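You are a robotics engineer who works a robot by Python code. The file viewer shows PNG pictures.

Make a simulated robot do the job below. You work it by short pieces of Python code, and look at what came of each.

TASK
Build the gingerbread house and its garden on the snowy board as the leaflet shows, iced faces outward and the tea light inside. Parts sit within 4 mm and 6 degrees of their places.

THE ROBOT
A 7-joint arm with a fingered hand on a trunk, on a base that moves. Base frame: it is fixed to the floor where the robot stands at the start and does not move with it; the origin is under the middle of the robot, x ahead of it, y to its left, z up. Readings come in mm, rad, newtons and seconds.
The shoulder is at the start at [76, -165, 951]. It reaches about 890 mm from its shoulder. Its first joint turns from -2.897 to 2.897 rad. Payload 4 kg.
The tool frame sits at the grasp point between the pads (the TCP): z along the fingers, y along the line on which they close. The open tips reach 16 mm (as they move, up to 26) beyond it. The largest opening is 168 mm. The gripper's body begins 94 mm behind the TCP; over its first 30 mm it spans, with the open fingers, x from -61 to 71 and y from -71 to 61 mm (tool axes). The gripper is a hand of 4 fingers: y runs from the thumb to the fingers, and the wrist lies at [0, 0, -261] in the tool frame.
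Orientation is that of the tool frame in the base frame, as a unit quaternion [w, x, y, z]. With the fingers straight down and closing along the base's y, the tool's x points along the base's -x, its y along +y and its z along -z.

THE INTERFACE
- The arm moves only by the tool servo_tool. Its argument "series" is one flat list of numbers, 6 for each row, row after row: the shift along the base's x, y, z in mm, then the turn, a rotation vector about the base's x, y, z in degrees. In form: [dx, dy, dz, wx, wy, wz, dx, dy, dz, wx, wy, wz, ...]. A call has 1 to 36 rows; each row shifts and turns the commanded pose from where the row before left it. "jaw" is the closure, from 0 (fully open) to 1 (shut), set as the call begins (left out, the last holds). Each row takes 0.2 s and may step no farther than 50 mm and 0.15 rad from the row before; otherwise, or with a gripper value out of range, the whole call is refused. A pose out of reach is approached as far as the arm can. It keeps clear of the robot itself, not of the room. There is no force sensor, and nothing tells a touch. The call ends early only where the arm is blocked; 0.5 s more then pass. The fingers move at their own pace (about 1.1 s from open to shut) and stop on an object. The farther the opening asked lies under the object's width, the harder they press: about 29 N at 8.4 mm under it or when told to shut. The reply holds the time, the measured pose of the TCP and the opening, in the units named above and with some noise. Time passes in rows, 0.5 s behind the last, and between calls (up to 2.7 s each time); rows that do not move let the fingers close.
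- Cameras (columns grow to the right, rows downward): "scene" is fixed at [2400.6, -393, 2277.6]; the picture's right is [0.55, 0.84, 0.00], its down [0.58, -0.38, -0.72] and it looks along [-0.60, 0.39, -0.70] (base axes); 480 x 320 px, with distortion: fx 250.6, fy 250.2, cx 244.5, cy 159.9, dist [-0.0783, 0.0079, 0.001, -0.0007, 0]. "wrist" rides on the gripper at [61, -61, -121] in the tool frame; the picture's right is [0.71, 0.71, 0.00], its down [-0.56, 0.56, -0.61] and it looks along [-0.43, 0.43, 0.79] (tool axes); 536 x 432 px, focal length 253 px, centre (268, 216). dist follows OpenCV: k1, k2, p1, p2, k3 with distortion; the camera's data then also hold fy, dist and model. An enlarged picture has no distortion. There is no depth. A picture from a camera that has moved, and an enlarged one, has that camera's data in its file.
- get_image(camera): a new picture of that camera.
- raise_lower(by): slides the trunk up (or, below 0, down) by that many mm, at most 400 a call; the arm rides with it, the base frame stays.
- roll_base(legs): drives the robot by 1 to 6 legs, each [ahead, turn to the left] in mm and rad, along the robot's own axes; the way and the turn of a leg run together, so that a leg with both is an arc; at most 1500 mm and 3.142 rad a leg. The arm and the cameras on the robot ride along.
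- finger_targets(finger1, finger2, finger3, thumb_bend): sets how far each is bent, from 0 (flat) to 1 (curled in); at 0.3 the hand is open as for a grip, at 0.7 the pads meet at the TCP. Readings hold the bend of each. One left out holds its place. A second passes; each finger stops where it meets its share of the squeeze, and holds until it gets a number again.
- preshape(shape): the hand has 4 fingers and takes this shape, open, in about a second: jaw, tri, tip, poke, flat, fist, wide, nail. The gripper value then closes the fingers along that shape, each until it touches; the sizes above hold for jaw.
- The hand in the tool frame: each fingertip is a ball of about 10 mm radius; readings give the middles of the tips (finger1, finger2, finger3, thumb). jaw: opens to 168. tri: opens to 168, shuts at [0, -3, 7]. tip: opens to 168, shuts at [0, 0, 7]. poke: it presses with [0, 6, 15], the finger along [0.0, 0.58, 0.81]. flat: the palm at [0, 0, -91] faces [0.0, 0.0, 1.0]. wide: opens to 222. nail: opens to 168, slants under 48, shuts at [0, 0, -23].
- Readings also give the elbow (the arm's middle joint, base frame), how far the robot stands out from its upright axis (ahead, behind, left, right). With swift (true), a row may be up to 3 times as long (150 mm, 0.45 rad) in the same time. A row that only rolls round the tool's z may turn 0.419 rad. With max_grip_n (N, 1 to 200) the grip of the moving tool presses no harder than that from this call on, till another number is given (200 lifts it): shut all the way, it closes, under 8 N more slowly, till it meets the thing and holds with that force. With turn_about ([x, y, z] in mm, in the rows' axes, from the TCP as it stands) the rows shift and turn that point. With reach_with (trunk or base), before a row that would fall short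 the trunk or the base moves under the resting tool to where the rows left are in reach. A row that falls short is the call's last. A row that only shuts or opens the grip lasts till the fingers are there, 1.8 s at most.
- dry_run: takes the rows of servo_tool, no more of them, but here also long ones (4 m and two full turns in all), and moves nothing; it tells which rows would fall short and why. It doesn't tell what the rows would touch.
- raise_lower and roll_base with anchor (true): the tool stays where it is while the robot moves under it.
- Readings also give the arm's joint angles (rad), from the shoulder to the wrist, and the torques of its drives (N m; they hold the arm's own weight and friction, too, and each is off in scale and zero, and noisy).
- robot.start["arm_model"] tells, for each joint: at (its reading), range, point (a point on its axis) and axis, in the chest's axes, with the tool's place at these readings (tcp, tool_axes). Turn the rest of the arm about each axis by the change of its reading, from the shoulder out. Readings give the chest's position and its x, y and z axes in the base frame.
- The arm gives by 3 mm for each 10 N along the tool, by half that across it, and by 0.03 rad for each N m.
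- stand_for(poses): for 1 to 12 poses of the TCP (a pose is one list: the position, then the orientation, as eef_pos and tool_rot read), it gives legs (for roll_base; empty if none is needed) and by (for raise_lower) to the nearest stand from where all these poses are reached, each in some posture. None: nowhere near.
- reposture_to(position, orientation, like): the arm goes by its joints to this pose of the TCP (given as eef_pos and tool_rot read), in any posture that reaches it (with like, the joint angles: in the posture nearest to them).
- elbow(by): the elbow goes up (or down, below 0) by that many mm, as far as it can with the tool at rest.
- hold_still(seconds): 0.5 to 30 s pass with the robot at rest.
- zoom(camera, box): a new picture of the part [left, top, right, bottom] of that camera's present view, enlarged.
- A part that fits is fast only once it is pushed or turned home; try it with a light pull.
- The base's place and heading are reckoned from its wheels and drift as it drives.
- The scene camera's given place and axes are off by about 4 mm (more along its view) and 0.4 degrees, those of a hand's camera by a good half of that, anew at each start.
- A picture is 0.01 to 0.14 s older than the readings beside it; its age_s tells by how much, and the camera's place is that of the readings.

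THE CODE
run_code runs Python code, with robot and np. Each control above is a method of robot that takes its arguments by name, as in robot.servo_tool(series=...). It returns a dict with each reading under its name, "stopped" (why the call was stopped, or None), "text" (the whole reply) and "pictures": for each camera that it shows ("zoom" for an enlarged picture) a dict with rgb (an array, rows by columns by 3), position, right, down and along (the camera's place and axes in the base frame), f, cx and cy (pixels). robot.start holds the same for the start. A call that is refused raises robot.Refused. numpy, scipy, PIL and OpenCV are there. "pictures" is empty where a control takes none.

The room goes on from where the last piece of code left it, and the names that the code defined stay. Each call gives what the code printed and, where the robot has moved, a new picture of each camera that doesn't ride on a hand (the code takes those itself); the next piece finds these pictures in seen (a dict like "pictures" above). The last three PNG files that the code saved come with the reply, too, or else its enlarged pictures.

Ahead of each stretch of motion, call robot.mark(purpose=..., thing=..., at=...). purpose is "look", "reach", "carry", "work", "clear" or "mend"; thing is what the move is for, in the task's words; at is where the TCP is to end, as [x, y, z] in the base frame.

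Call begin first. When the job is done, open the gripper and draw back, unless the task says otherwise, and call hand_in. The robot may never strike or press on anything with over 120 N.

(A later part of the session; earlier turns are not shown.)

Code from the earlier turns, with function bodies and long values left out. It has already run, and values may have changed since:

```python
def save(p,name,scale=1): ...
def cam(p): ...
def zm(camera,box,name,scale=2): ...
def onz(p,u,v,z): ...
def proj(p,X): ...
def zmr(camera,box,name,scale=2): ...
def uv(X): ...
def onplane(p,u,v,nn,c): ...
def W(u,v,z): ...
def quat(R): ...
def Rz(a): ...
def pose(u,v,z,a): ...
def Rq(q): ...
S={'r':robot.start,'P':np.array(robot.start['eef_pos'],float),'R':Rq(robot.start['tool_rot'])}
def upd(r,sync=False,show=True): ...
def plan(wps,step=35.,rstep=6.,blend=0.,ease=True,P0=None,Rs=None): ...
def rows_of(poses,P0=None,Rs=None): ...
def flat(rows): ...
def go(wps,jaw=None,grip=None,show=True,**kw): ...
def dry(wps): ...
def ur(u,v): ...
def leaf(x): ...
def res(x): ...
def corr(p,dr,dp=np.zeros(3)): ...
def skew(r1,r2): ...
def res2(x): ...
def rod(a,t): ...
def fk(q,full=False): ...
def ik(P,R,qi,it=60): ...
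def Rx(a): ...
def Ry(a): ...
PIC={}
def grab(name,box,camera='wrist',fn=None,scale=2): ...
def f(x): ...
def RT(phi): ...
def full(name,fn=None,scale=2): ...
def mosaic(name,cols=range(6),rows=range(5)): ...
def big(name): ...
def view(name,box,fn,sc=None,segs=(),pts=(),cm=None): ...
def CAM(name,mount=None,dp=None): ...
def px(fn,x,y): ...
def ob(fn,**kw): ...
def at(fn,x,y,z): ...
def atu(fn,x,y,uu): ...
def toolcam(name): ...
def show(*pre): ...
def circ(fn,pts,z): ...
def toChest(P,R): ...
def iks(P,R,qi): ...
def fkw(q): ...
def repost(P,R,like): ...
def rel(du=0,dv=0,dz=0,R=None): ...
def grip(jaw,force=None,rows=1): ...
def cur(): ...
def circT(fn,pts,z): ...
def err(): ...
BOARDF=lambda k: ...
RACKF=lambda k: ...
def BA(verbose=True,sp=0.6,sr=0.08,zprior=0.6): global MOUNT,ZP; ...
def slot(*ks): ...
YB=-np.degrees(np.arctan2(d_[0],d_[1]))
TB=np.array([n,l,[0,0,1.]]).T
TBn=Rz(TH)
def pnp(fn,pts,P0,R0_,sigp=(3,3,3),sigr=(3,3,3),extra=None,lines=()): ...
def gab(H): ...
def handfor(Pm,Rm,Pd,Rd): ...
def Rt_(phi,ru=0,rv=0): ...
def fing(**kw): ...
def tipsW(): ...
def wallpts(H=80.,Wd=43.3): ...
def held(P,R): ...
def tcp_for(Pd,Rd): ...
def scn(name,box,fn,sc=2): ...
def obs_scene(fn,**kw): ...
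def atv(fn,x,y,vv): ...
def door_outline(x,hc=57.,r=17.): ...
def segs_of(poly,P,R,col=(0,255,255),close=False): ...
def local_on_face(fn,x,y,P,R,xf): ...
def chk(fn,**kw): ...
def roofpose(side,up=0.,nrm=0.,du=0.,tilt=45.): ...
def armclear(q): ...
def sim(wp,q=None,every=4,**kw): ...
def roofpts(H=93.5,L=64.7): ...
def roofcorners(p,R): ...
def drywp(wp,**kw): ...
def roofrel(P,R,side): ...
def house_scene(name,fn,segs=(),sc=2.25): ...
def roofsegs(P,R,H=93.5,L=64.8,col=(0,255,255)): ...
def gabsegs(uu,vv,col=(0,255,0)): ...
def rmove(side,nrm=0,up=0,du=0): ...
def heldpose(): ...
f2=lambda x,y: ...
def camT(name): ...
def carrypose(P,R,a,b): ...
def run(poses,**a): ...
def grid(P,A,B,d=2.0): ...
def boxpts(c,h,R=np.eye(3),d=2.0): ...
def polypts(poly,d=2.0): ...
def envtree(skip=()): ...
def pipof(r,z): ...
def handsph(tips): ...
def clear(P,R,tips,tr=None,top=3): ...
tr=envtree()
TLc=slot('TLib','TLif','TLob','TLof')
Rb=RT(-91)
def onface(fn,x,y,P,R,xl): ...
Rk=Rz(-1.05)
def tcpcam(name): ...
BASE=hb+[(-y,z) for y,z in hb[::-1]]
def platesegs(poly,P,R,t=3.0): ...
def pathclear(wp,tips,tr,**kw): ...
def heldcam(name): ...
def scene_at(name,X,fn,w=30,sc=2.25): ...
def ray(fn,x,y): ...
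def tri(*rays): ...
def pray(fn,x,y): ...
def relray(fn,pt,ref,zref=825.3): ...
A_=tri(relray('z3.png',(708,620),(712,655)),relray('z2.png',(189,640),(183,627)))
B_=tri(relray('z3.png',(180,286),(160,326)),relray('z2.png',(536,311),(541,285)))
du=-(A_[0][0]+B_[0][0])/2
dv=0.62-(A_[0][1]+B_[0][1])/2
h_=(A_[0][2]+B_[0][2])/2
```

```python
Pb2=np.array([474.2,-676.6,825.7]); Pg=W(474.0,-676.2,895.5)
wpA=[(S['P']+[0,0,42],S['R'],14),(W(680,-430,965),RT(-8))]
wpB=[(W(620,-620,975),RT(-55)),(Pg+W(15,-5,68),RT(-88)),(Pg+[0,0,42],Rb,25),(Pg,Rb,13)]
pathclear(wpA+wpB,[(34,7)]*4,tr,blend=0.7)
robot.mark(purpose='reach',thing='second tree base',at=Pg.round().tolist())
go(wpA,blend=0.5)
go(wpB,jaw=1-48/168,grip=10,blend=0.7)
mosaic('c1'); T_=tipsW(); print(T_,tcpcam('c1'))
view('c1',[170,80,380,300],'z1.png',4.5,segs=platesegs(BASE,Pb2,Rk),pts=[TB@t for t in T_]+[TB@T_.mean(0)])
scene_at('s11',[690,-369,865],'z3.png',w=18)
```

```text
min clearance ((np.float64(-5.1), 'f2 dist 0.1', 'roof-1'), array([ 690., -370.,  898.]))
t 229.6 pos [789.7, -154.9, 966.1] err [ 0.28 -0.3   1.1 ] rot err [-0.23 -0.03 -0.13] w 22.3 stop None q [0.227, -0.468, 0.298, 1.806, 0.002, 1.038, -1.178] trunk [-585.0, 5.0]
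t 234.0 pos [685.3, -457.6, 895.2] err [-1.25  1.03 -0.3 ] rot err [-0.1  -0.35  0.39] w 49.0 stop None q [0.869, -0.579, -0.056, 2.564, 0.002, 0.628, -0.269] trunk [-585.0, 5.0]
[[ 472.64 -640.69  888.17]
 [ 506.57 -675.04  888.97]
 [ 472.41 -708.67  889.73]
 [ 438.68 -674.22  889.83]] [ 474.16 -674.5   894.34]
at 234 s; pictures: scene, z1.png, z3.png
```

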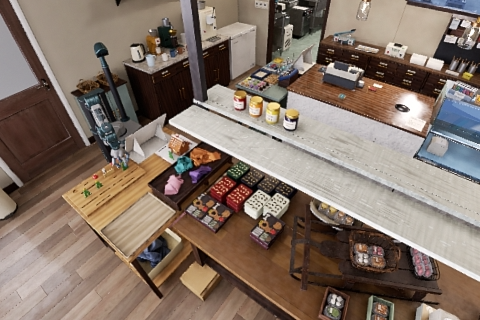

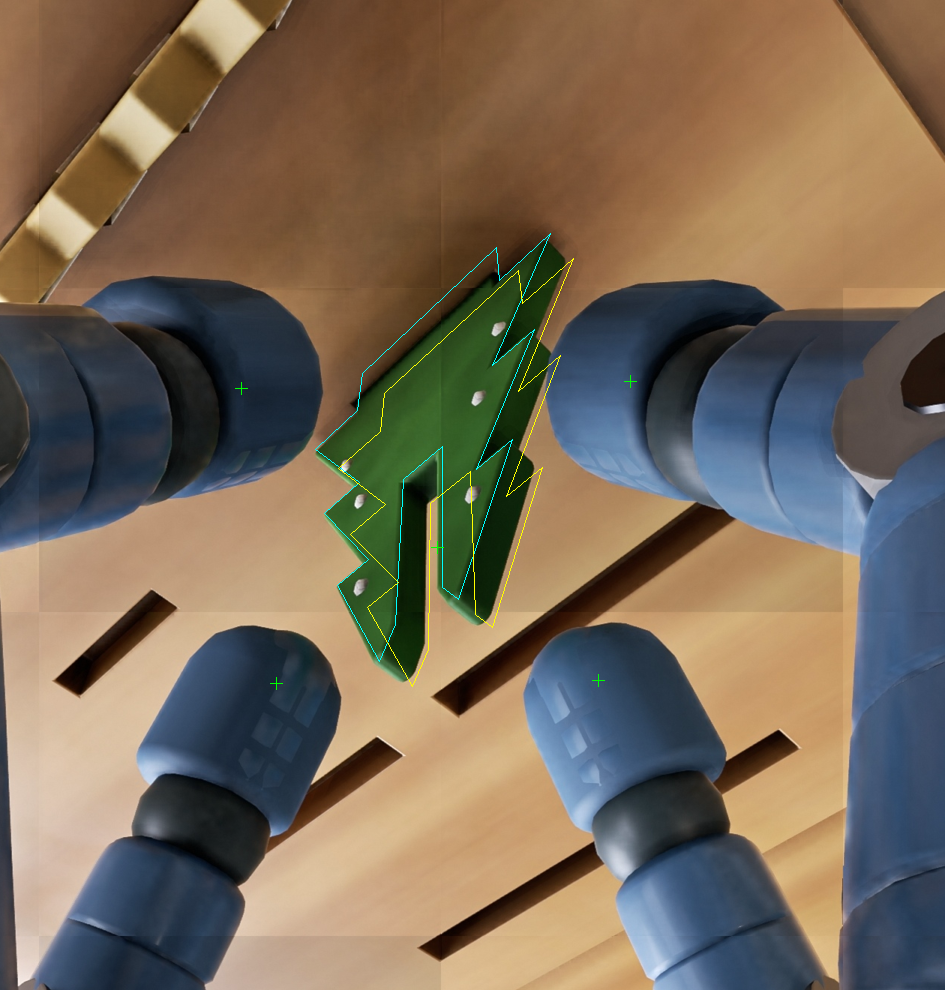

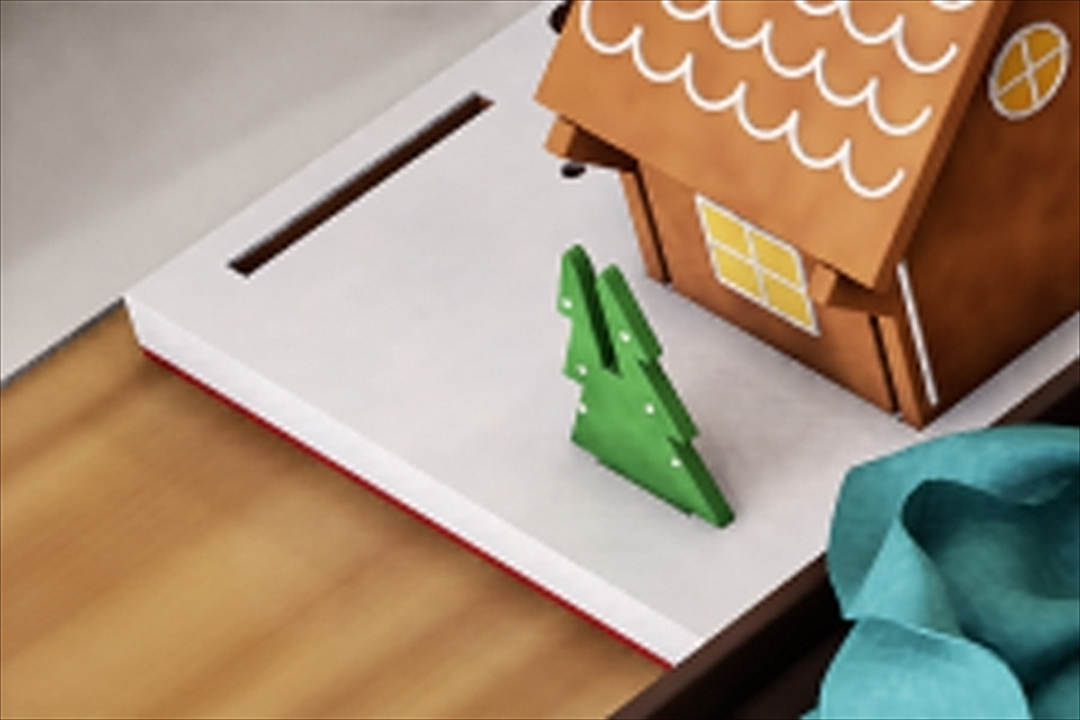

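```python
d3=onface('z1.png',472,495,Pb2,Rk,-3.5); d6=onface('z1.png',360,587,Pb2,Rk,-3.5); print(d3,d6)
go([rel(0,-2.6,0.3)],ease=False)
grip(1.0,10,rows=1)
mosaic('c2',cols=range(2,4),rows=range(1,4)); T_=tipsW(); print(T_,tcpcam('c2'))
view('c2',[190,100,360,280],'z1.png',5.5)
S['hp']=np.array([0.1,0.3,69.3]); S['hR']=PIC['c2']['Rt'].T@TBn@Rk
Rd=Rz(90+YB); Pd=np.array([TLc[0],TLc[1],825.3+15+8]); Ph,Rh=tcp_for(Pd,Rd); print(uv(Ph))
wp=[(S['P']+[0,0,20],S['R'],8),(S['P']+W(8,0,55),S['R'],28),(W(600,-650,1000),RT(-75)),(W(680,-450,1085),RT(-40)),(W(692,-260,1105),RT(-10)),(Ph+W(0,12,150),Rh),(Ph+W(0,6,40),Rh),(Ph,Rh,14)]
sim(wp,every=4,blend=1.0); pathclear(wp,[(25,7),(13,7),(25,7),(13,7)],tr,blend=1.0); r=drywp(wp,blend=1.0)
```

```text
[-3.5  10.27 61.1 ] [ -3.5  -11.6   61.13]
t 234.6 pos [687.4, -459.3, 895.2] err [-0.09  1.75 -0.6 ] rot err [-0.1  -0.35  0.39] w 49.0 stop None q [0.906, -0.628, -0.042, 2.548, 0.002, 0.632, -0.257] trunk [-585.0, 5.0]
t 237.0 pos [687.1, -458.8, 894.8] err [-0.39  2.25 -1.  ] rot err [-0.1  -0.35  0.39] w 12.5 stop None q [0.906, -0.627, -0.042, 2.55, 0.0, 0.63, -0.257] trunk [-585.0, 5.0]
   tips [[19.2, -0.5, 5.2], [0.0, 9.5, 6.0], [-22.0, 0.3, 5.2], [-0.3, -8.7, 6.4]] [0.65, 0.7, 0.64, 0.69]
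[[ 474.02 -657.15  889.52]
 [ 483.82 -676.46  888.85]
 [ 474.38 -698.35  889.69]
 [ 465.62 -676.56  888.36]] [ 474.36 -677.58  893.74]
[ 691.68 -138.16  917.6 ]
0 [ 473.84 -678.57  897.59] [ 0.91 -0.62 -0.05  2.54 -0.    0.65 -0.26] 0.0 leaflet 111
4 [ 487.8  -676.47  942.68] [ 0.9  -0.63 -0.14  2.43 -0.    0.85 -0.26] 0.0 leaflet 112
8 [ 592.66 -642.27  999.67] [ 0.75 -0.61  0.05  2.   -0.    1.09 -0.4 ] 0.0 leaflet 154
12 [ 646.65 -532.66 1049.8 ] [ 0.55 -0.66  0.13  1.73 -0.    1.29 -0.5 ] 0.0 leaflet 170
16 [ 682.2  -409.76 1089.12] [ 0.34 -0.66  0.27  1.4  -0.    1.47 -0.64] 0.0 leaflet 153
20 [ 690.46 -274.78 1101.21] [ 0.09 -0.63  0.47  1.08  0.01  1.6  -0.81] 0.0 leaflet 140
24 [ 691.69 -148.18 1068.57] [-0.18 -0.5   0.73  0.76  0.02  1.64 -0.87] 0.0 leaflet 130
28 [ 691.68 -132.71  959.2 ] [-0.06 -0.67  0.83  0.97 -0.01  1.33 -0.82] 0.0 leaflet 122
32 [ 691.68 -138.16  917.6 ] [-0.02 -0.71  0.87  1.04 -0.    1.22 -0.82] 0.0 leaflet 118
end [ 691.68 -138.16  917.6 ] [-0.02 -0.71  0.87  1.04 -0.    1.22 -0.82] 0.0 118
min clearance ((np.float64(20.5), 'f4 dist 0.1', 'roof1'), array([ 692., -138.,  918.]))
33 rows
every row is in reach
at 237 s; pictures: scene, z1.png
```

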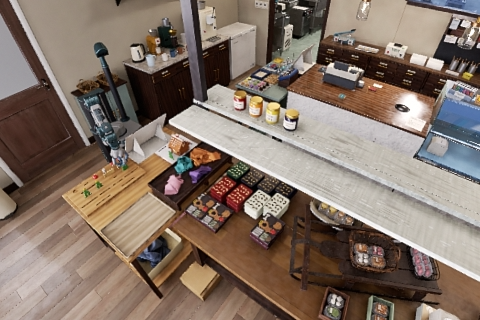

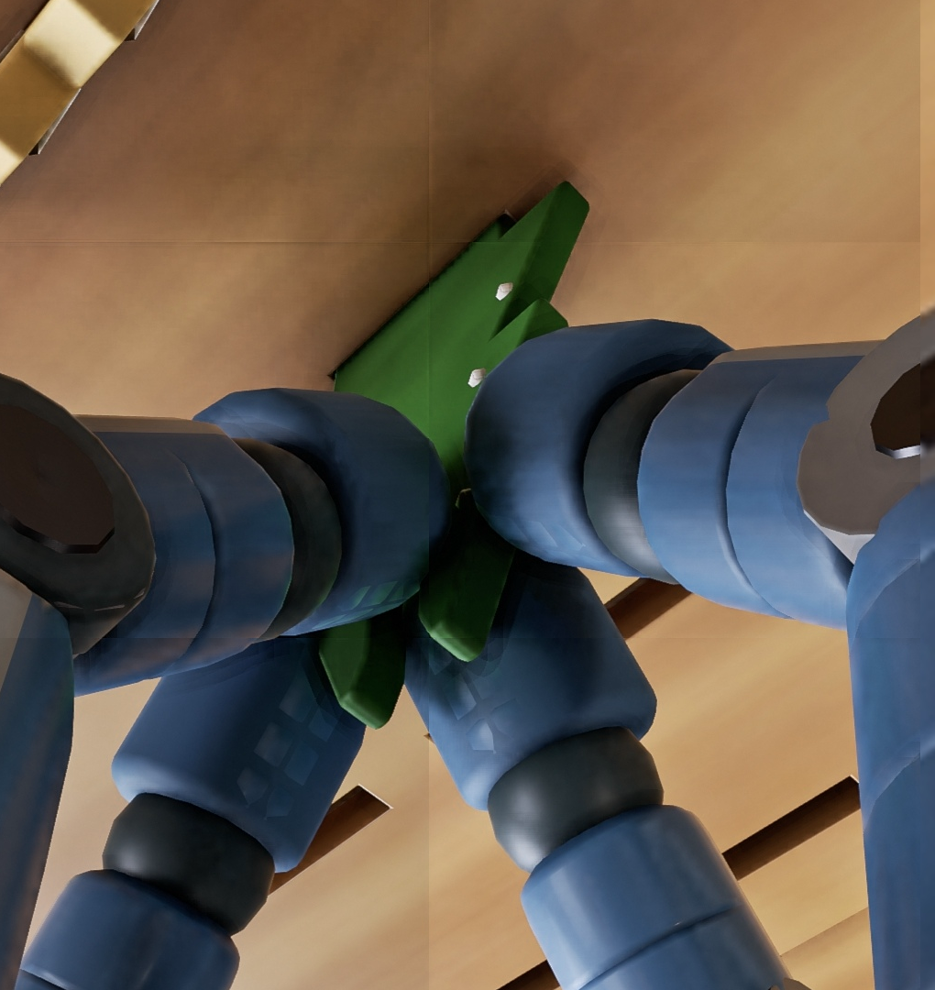

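```python
scn('s10',[150,60,270,180],'z1.png',2.2)
p=PIC['s10']; print(p['rgb'].shape)
```

```text
(320, 480, 3)
at 237 s; pictures: z1.png
```

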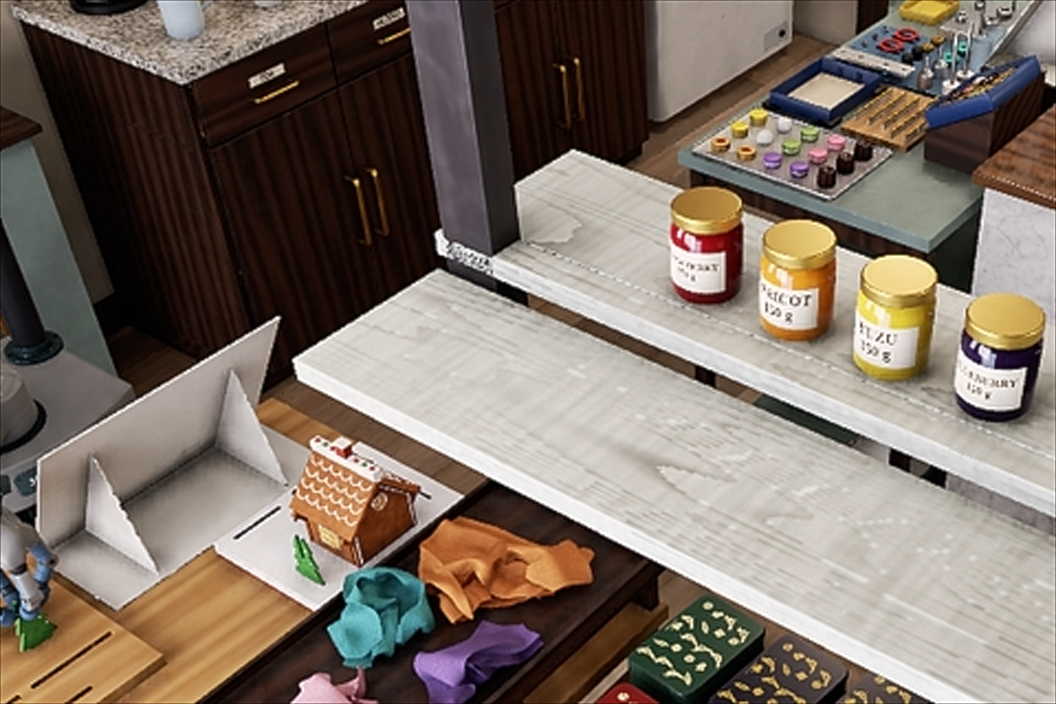

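```python
p=PIC['s10']; print(p['f']*2.2, 'jar dist for 55/70 mm', p['f']*2.2*55/72, p['f']*2.2*70/72)
for z_ in (1100,1200,1300,1400,1500,1600): print(z_,at('z1.png',293,360,z_).round(),at('z1.png',440,270,z_).round(),'jar',at('z1.png',706,285,z_).round(), round(np.linalg.norm(at('z1.png',706,285,z_)-uv(np.array(p['position'])))))
```

```text
1434.8400000000001 jar dist for 55/70 mm 1096.0583333333334 1394.9833333333336
1100 [ 620. -233. 1100.] [ 623.   59. 1100.] jar [ 978.  262. 1100.] 2208
1200 [ 745. -318. 1200.] [ 748.  -51. 1200.] jar [1073.  134. 1200.] 2021
1300 [ 870. -403. 1300.] [ 873. -161. 1300.] jar [1168.    7. 1300.] 1833
1400 [ 995. -489. 1400.] [ 998. -271. 1400.] jar [1262. -120. 1400.] 1646
1500 [1121. -574. 1500.] [1123. -381. 1500.] jar [1357. -247. 1500.] 1458
1600 [1246. -659. 1600.] [1248. -491. 1600.] jar [1452. -374. 1600.] 1271
at 237 s; pictures: none, as the robot has not moved
```

```python
robot.mark(purpose='carry',thing='second tree base',at=(Ph-[0,0,23]).round().tolist())
go(wp,blend=1.0)
print(cur(),uv(np.array(S['r']['elbow'])),S['r']['fingertips'])
mosaic('c3'); P_,R_=heldcam('c3'); print(P_)
view('c3',[190,100,360,280],'z1.png',5.5,segs=platesegs(BASE,P_,R_))
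view('c3',[235,110,315,190],'z2.png',12)
scene_at('s11',[692,-137,845],'z3.png',w=18)
```

```text
t 244.1 pos [693.6, 122.0, 917.7] err [-1.29  0.33  0.1 ] rot err [-0.31 -0.13  0.15] w 11.6 stop None q [-0.007, -0.737, 0.888, 1.019, 0.005, 1.232, -0.819] trunk [-585.0, 5.0]
[ 690.6  -137.38  917.7 ] [ 481.98 -332.33 1236.7 ] [[20.3, -0.4, 5.8], [-0.7, 9.3, 5.9], [-22.2, -0.3, 4.7], [-0.1, -10.5, 7.5]]
[ 690.98 -136.85  847.4 ]
at 244 s; pictures: scene, z1.png, z2.png, z3.png
```

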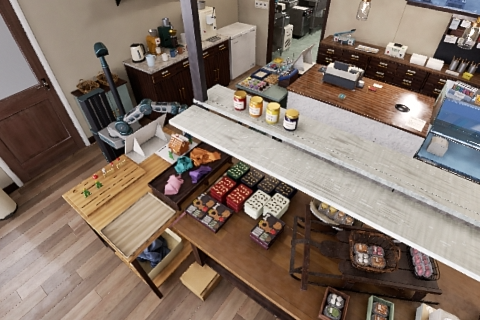

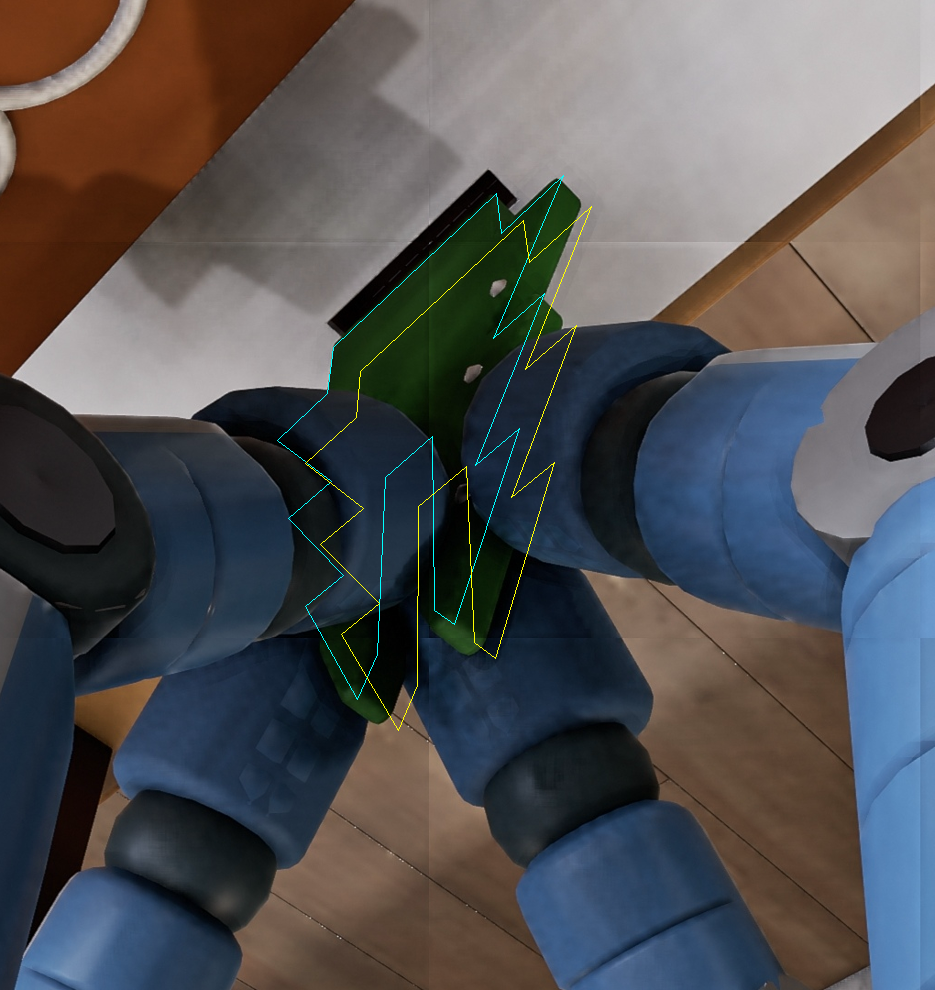

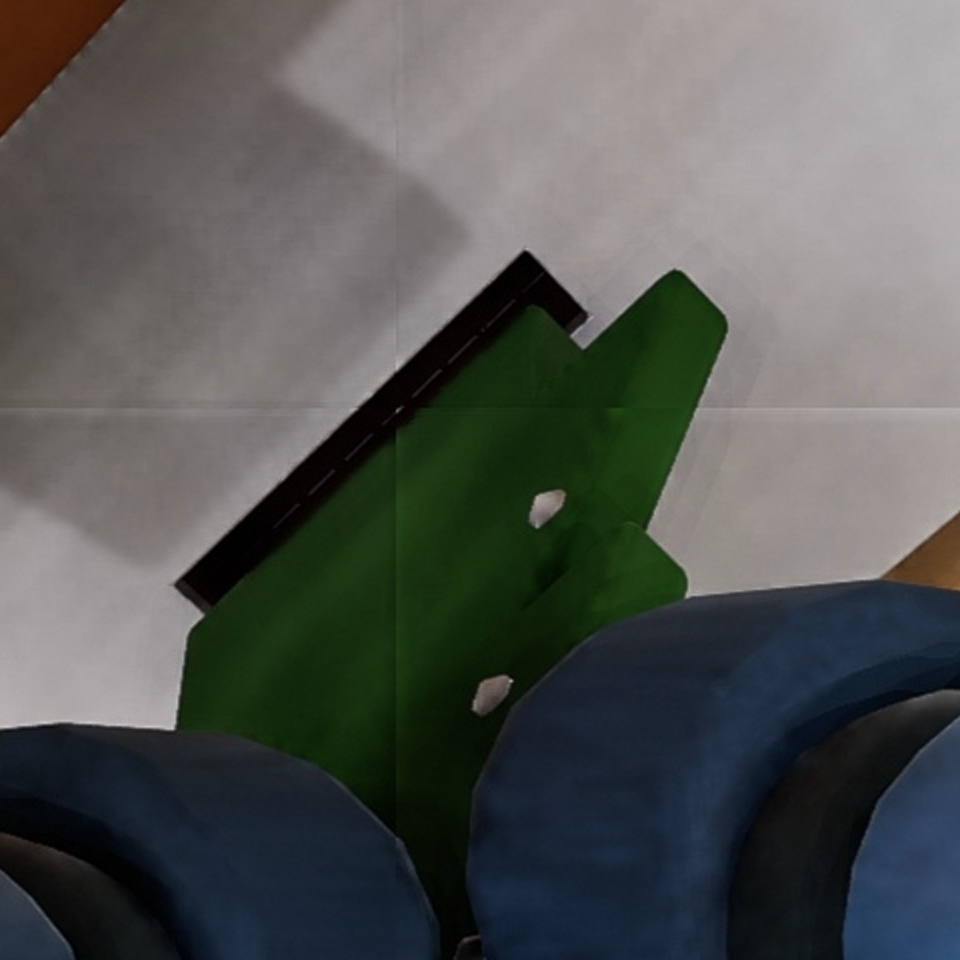

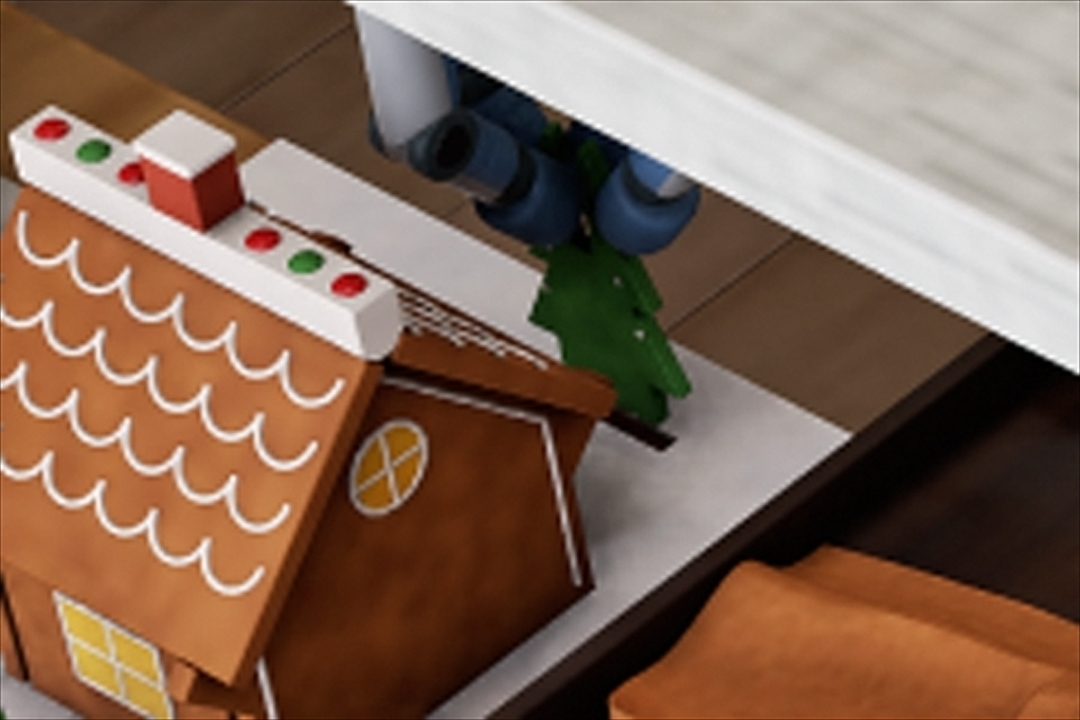

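```python
view('s11',[245,155,325,215],'z3.png',13)
```

```text
at 244 s; pictures: z3.png
```

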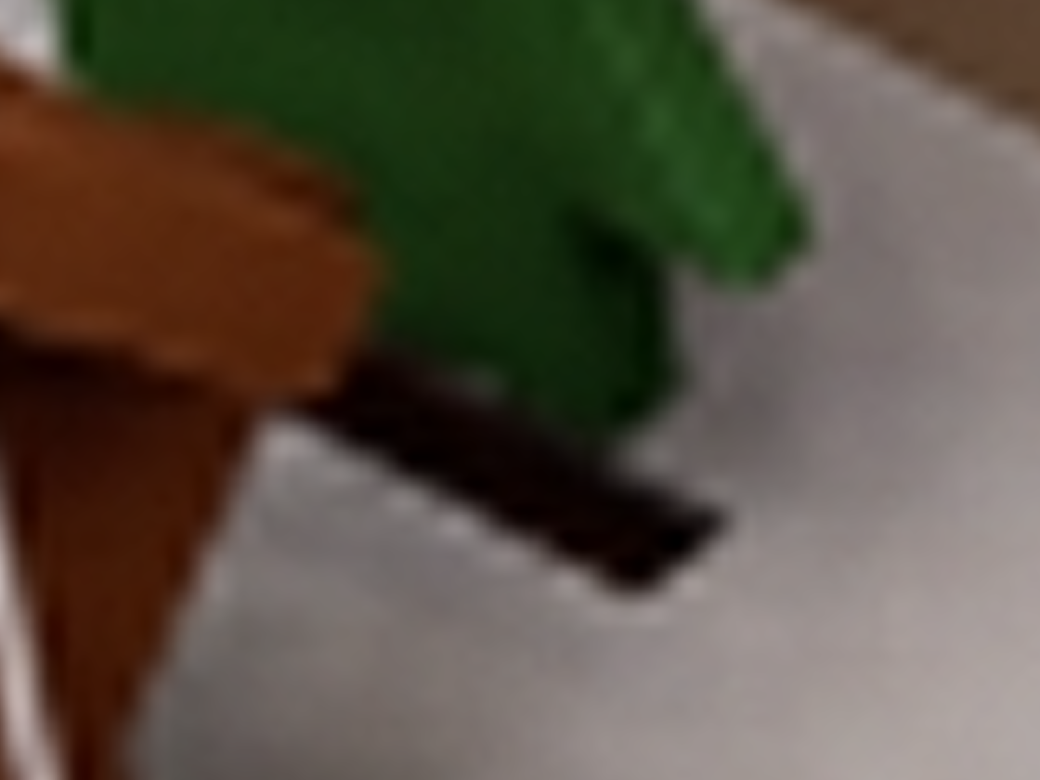

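```python
A_=tri(relray('z3.png',(605,445),(638,603)),relray('z2.png',(187,631),(174,585))); print(A_)
def relat(fn,pt,ref,h):
    o,d=relray(fn,pt,ref); return o+d*(h-o[2])/d[2]
h_=A_[0][2]; B_=relat('z2.png',(532,303),(526,249),h_-0.4); print(B_, at('z2.png',526,249,825.3),at('z2.png',174,585,825.3))
du=-(A_[0][0]+B_[0])/2; dv=0.62-(A_[0][1]+B_[1])/2; print(du,dv,h_)
go([rel(du,dv,-(h_-2.5))],step=3)
mosaic('c4',cols=range(2,4),rows=range(1,3)); view('c4',[235,110,315,190],'z2.png',12)
scene_at('s11',[692,-137,845],'z3.png',w=18); view('s11',[245,155,325,215],'z3.png',13)
```

```text
(array([-1.37,  0.83,  8.85]), [0.14, 0.14])
[0.43 0.65 8.45] [ 672.5  -141.44  825.3 ] [ 708.87 -141.75  825.3 ]
0.4700936640899699 -0.12204767989468135 8.851614584461672
t 245.5 pos [694.8, 122.1, 911.3] err [-0.57  0.38  0.05] rot err [-0.31 -0.13  0.15] w 12.4 stop None q [-0.005, -0.737, 0.901, 1.025, 0.005, 1.216, -0.82] trunk [-585.0, 5.0]
at 245 s; pictures: scene, z2.png, z3.png
```

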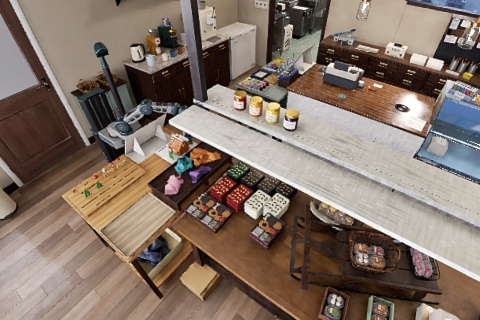

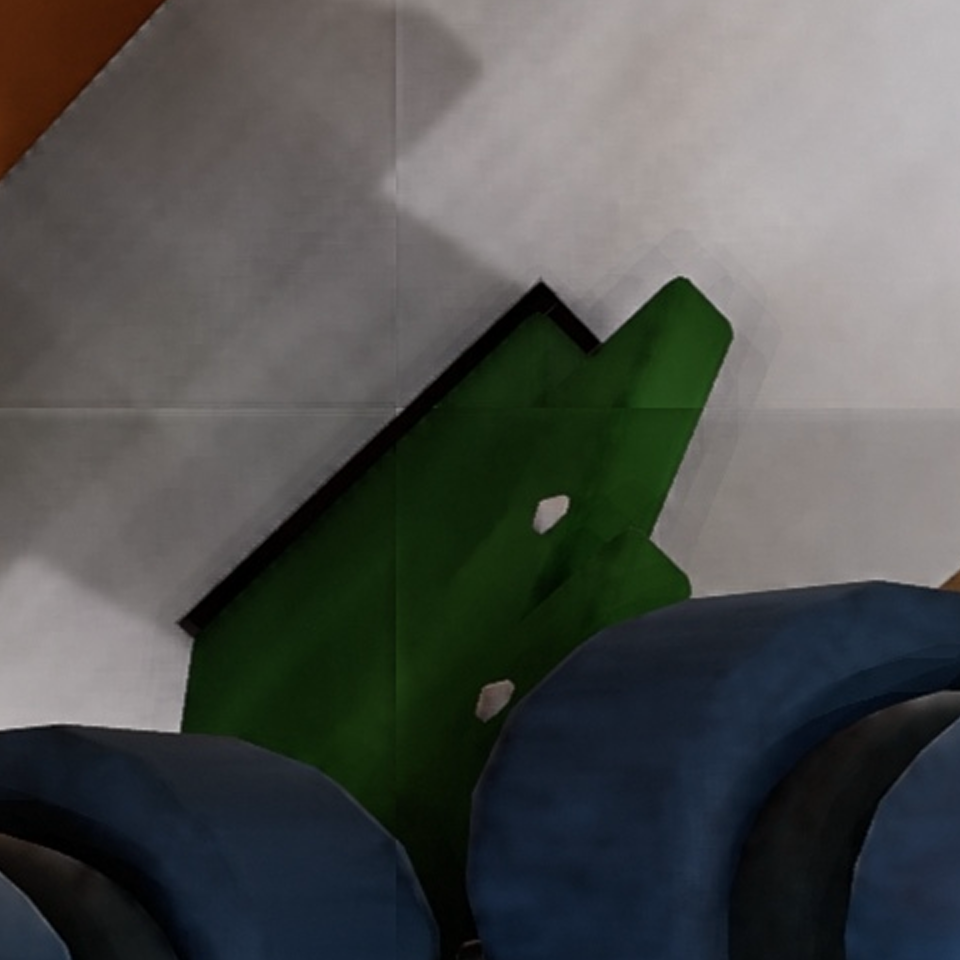

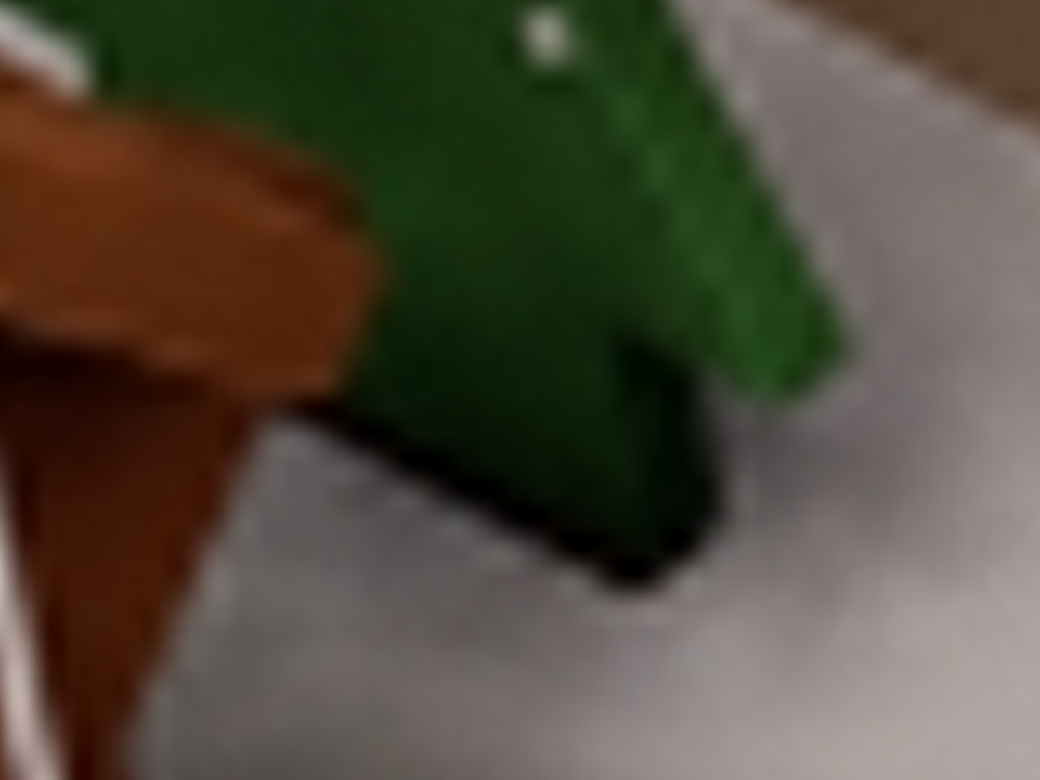

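```python
A_=relat('z2.png',(192,637),(177,623),2.5); B_=relat('z2.png',(538,311),(541,280),2.2); print(A_,B_)
du=-(A_[0]+B_[0])/2; dv=0.62-(A_[1]+B_[1])/2; print(du,dv)
if abs(du)<0.8 and abs(dv)<0.8:
    go([rel(du*0.8,dv*0.8,-1.0),rel(du*0.8,dv*0.8,-9.4)],step=2.5)
    mosaic('c5',cols=range(2,4),rows=range(1,4)); view('c5',[200,110,330,250],'z2.png',7)
    scene_at('s11',[692,-137,845],'z3.png',w=18)
```

```text
[-0.95  0.83  2.5 ] [1.13 0.79 2.2 ]
-0.09017312656774834 -0.18985483174529094
t 247.2 pos [696.0, 122.2, 901.6] err [ 0.64  0.64 -0.25] rot err [-0.31 -0.13  0.15] w 12.2 stop None q [-0.002, -0.74, 0.913, 1.033, 0.003, 1.194, -0.82] trunk [-585.0, 5.0]
at 247 s; pictures: scene, z2.png, z3.png
```

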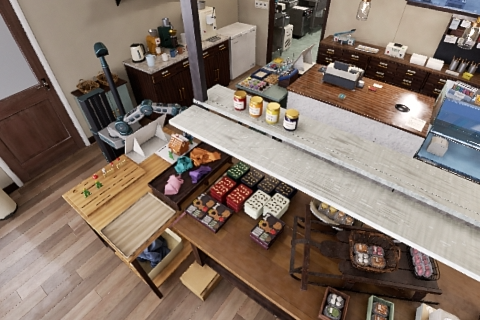

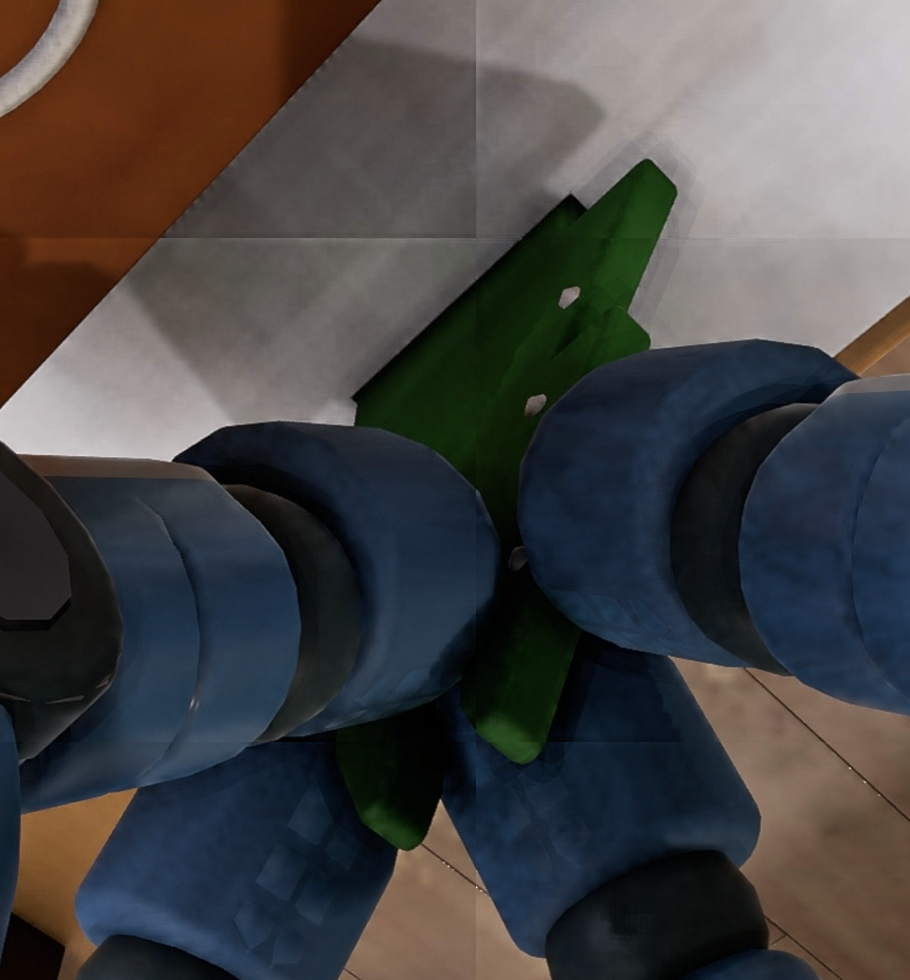

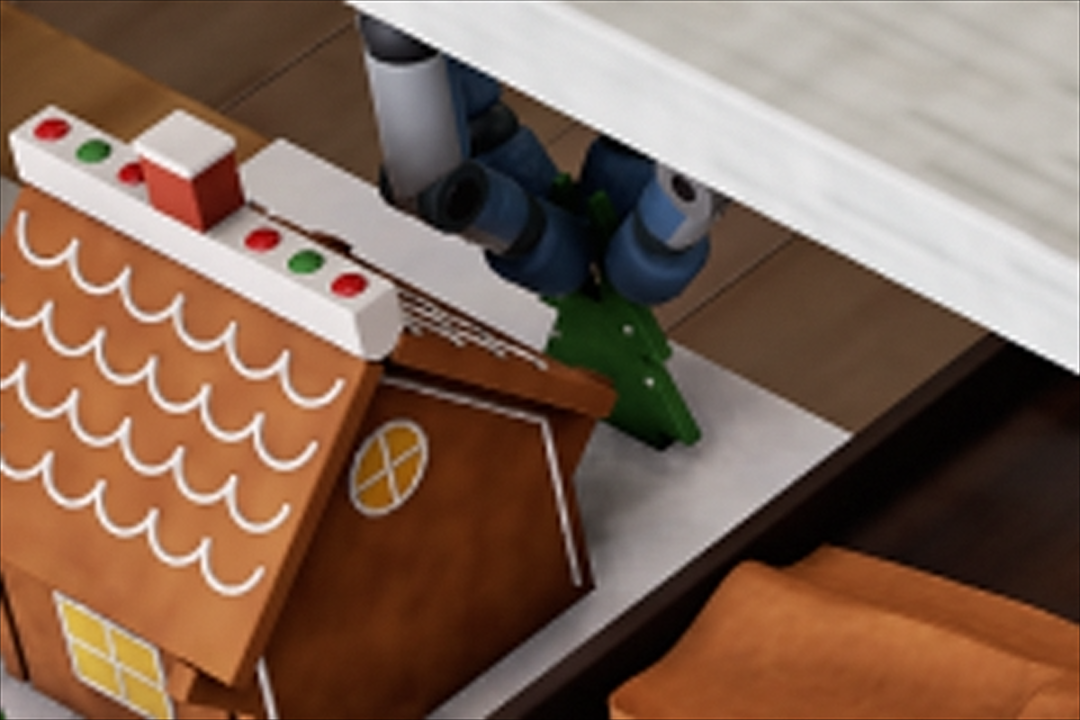

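```python
go([rel(-0.3,0,-7.8)],step=3)
mosaic('c6',cols=range(2,4),rows=range(1,4)); view('c6',[200,110,330,250],'z1.png',7)
print(clear(cur(),S['R'],[(29,7),(20,7),(29,7),(17,7)],tr))
robot.mark(purpose='clear',thing='second tree base',at=(S['P']+[0,0,50]).round().tolist())
fing(finger1=0.60,finger2=0.64,finger3=0.60,thumb_bend=0.665)
mosaic('c7',cols=range(2,4),rows=range(1,4)); view('c7',[200,110,330,250],'z2.png',7)
scene_at('s11',[692,-137,845],'z3.png',w=18)
```

```text
t 248.8 pos [695.2, 122.5, 895.1] err [0.12 1.05 1.05] rot err [-0.31 -0.13  0.15] w 12.2 stop None q [0.003, -0.747, 0.92, 1.045, 0.005, 1.173, -0.819] trunk [-585.0, 5.0]
[(np.float64(4.3), 'f4 dist 0.2', 'roof1'), (np.float64(24.0), 'f3 dist 0.1', 'gables'), (np.float64(28.5), 'f1 dist 0.1', 'roof1')]
t 250.1 pos [695.2, 122.5, 894.9] err [0.12 1.05 0.85] rot err [-0.31 -0.13  0.15] w 20.4 stop None q [0.003, -0.747, 0.922, 1.045, 0.005, 1.173, -0.817] trunk [-585.0, 5.0]
   tips [[31.3, -0.4, 6.7], [0.0, 18.5, 5.8], [-31.3, -0.4, 6.8], [0.2, -17.6, 6.2]] [0.6, 0.66, 0.6, 0.66]
at 250 s; pictures: scene, z1.png, z2.png, z3.png
```

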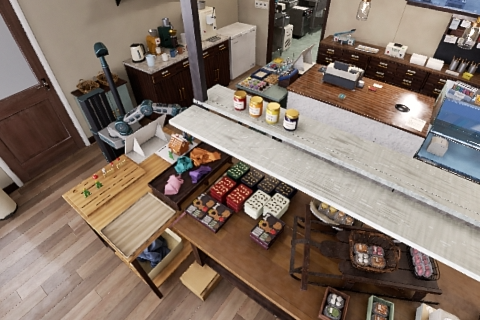

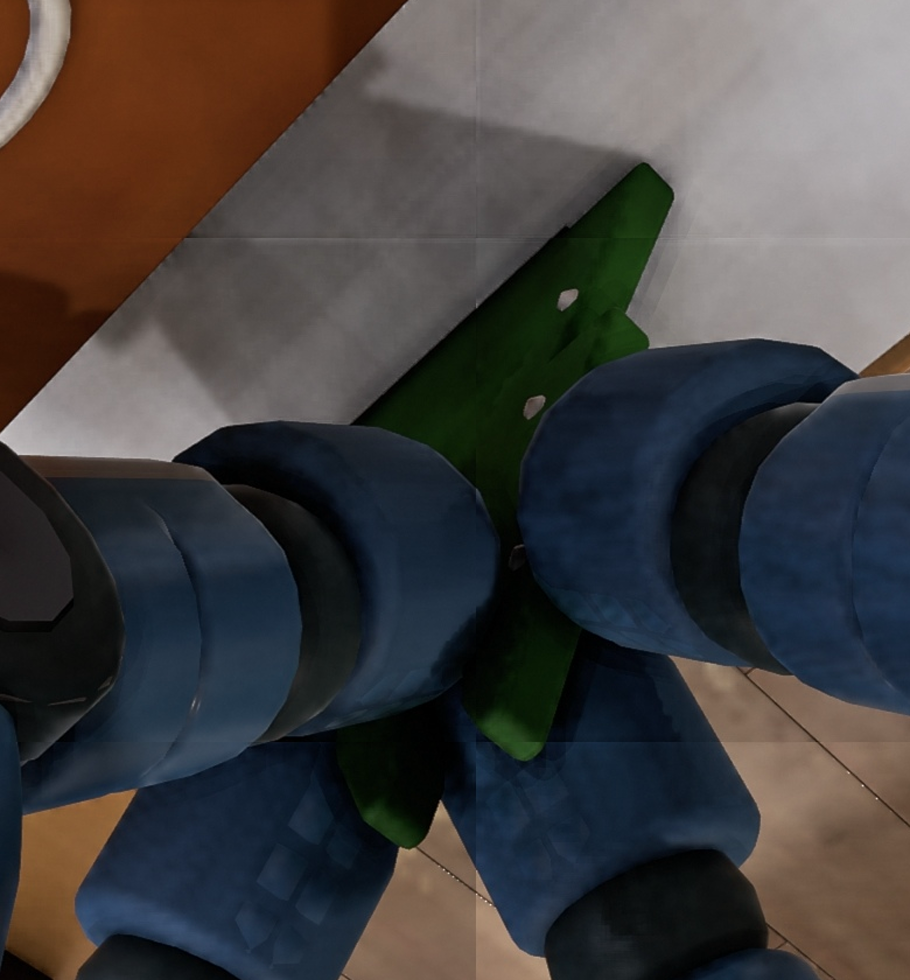

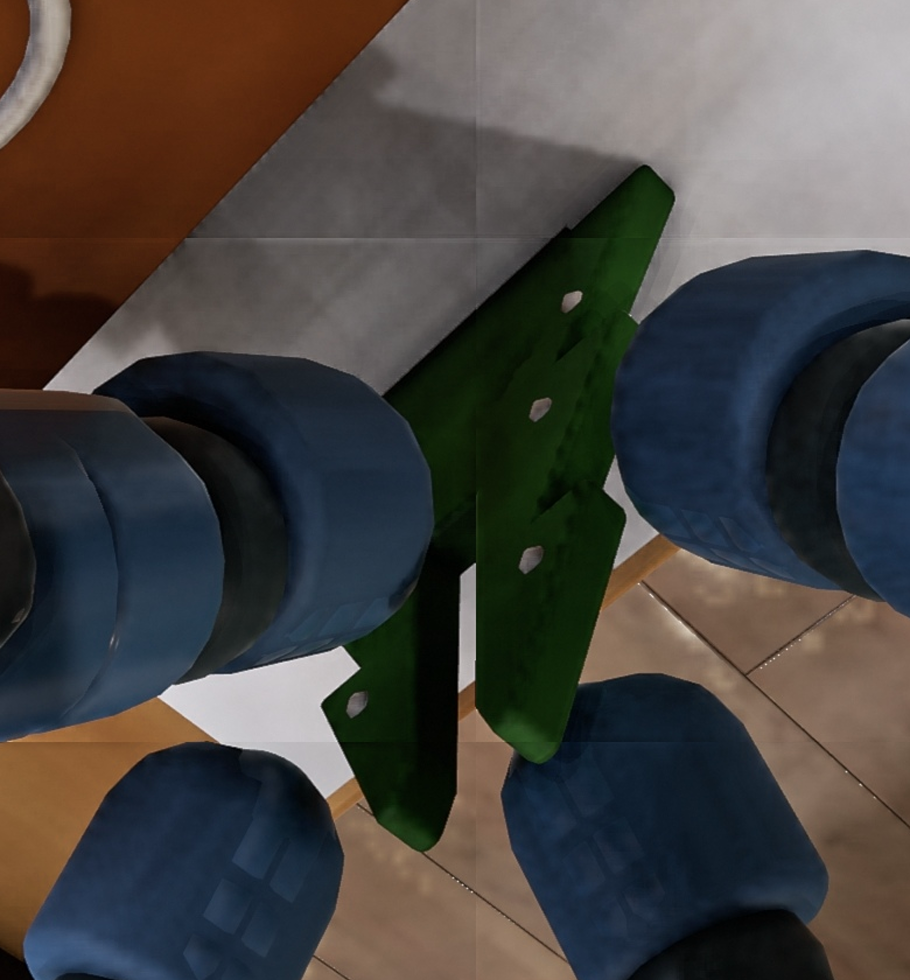

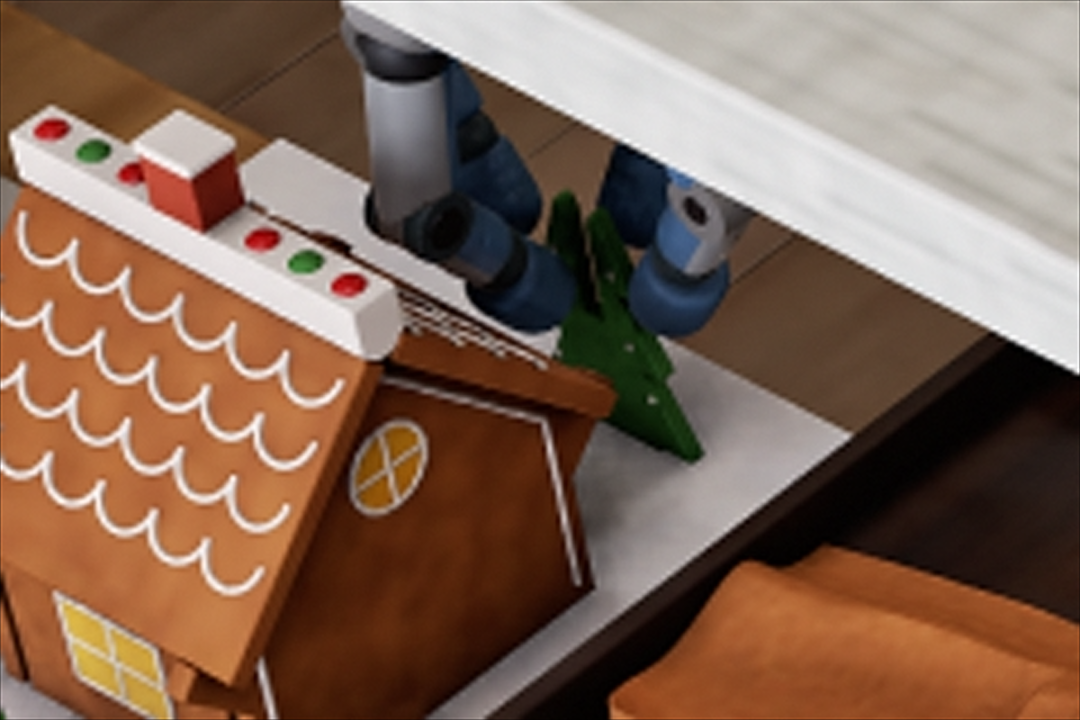

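```python
view('r0',[250,198,320,305],'z1.png',9.5)
view('r0',[332,122,432,232],'z2.png',9)
```

```text
at 250 s; pictures: z1.png, z2.png
```

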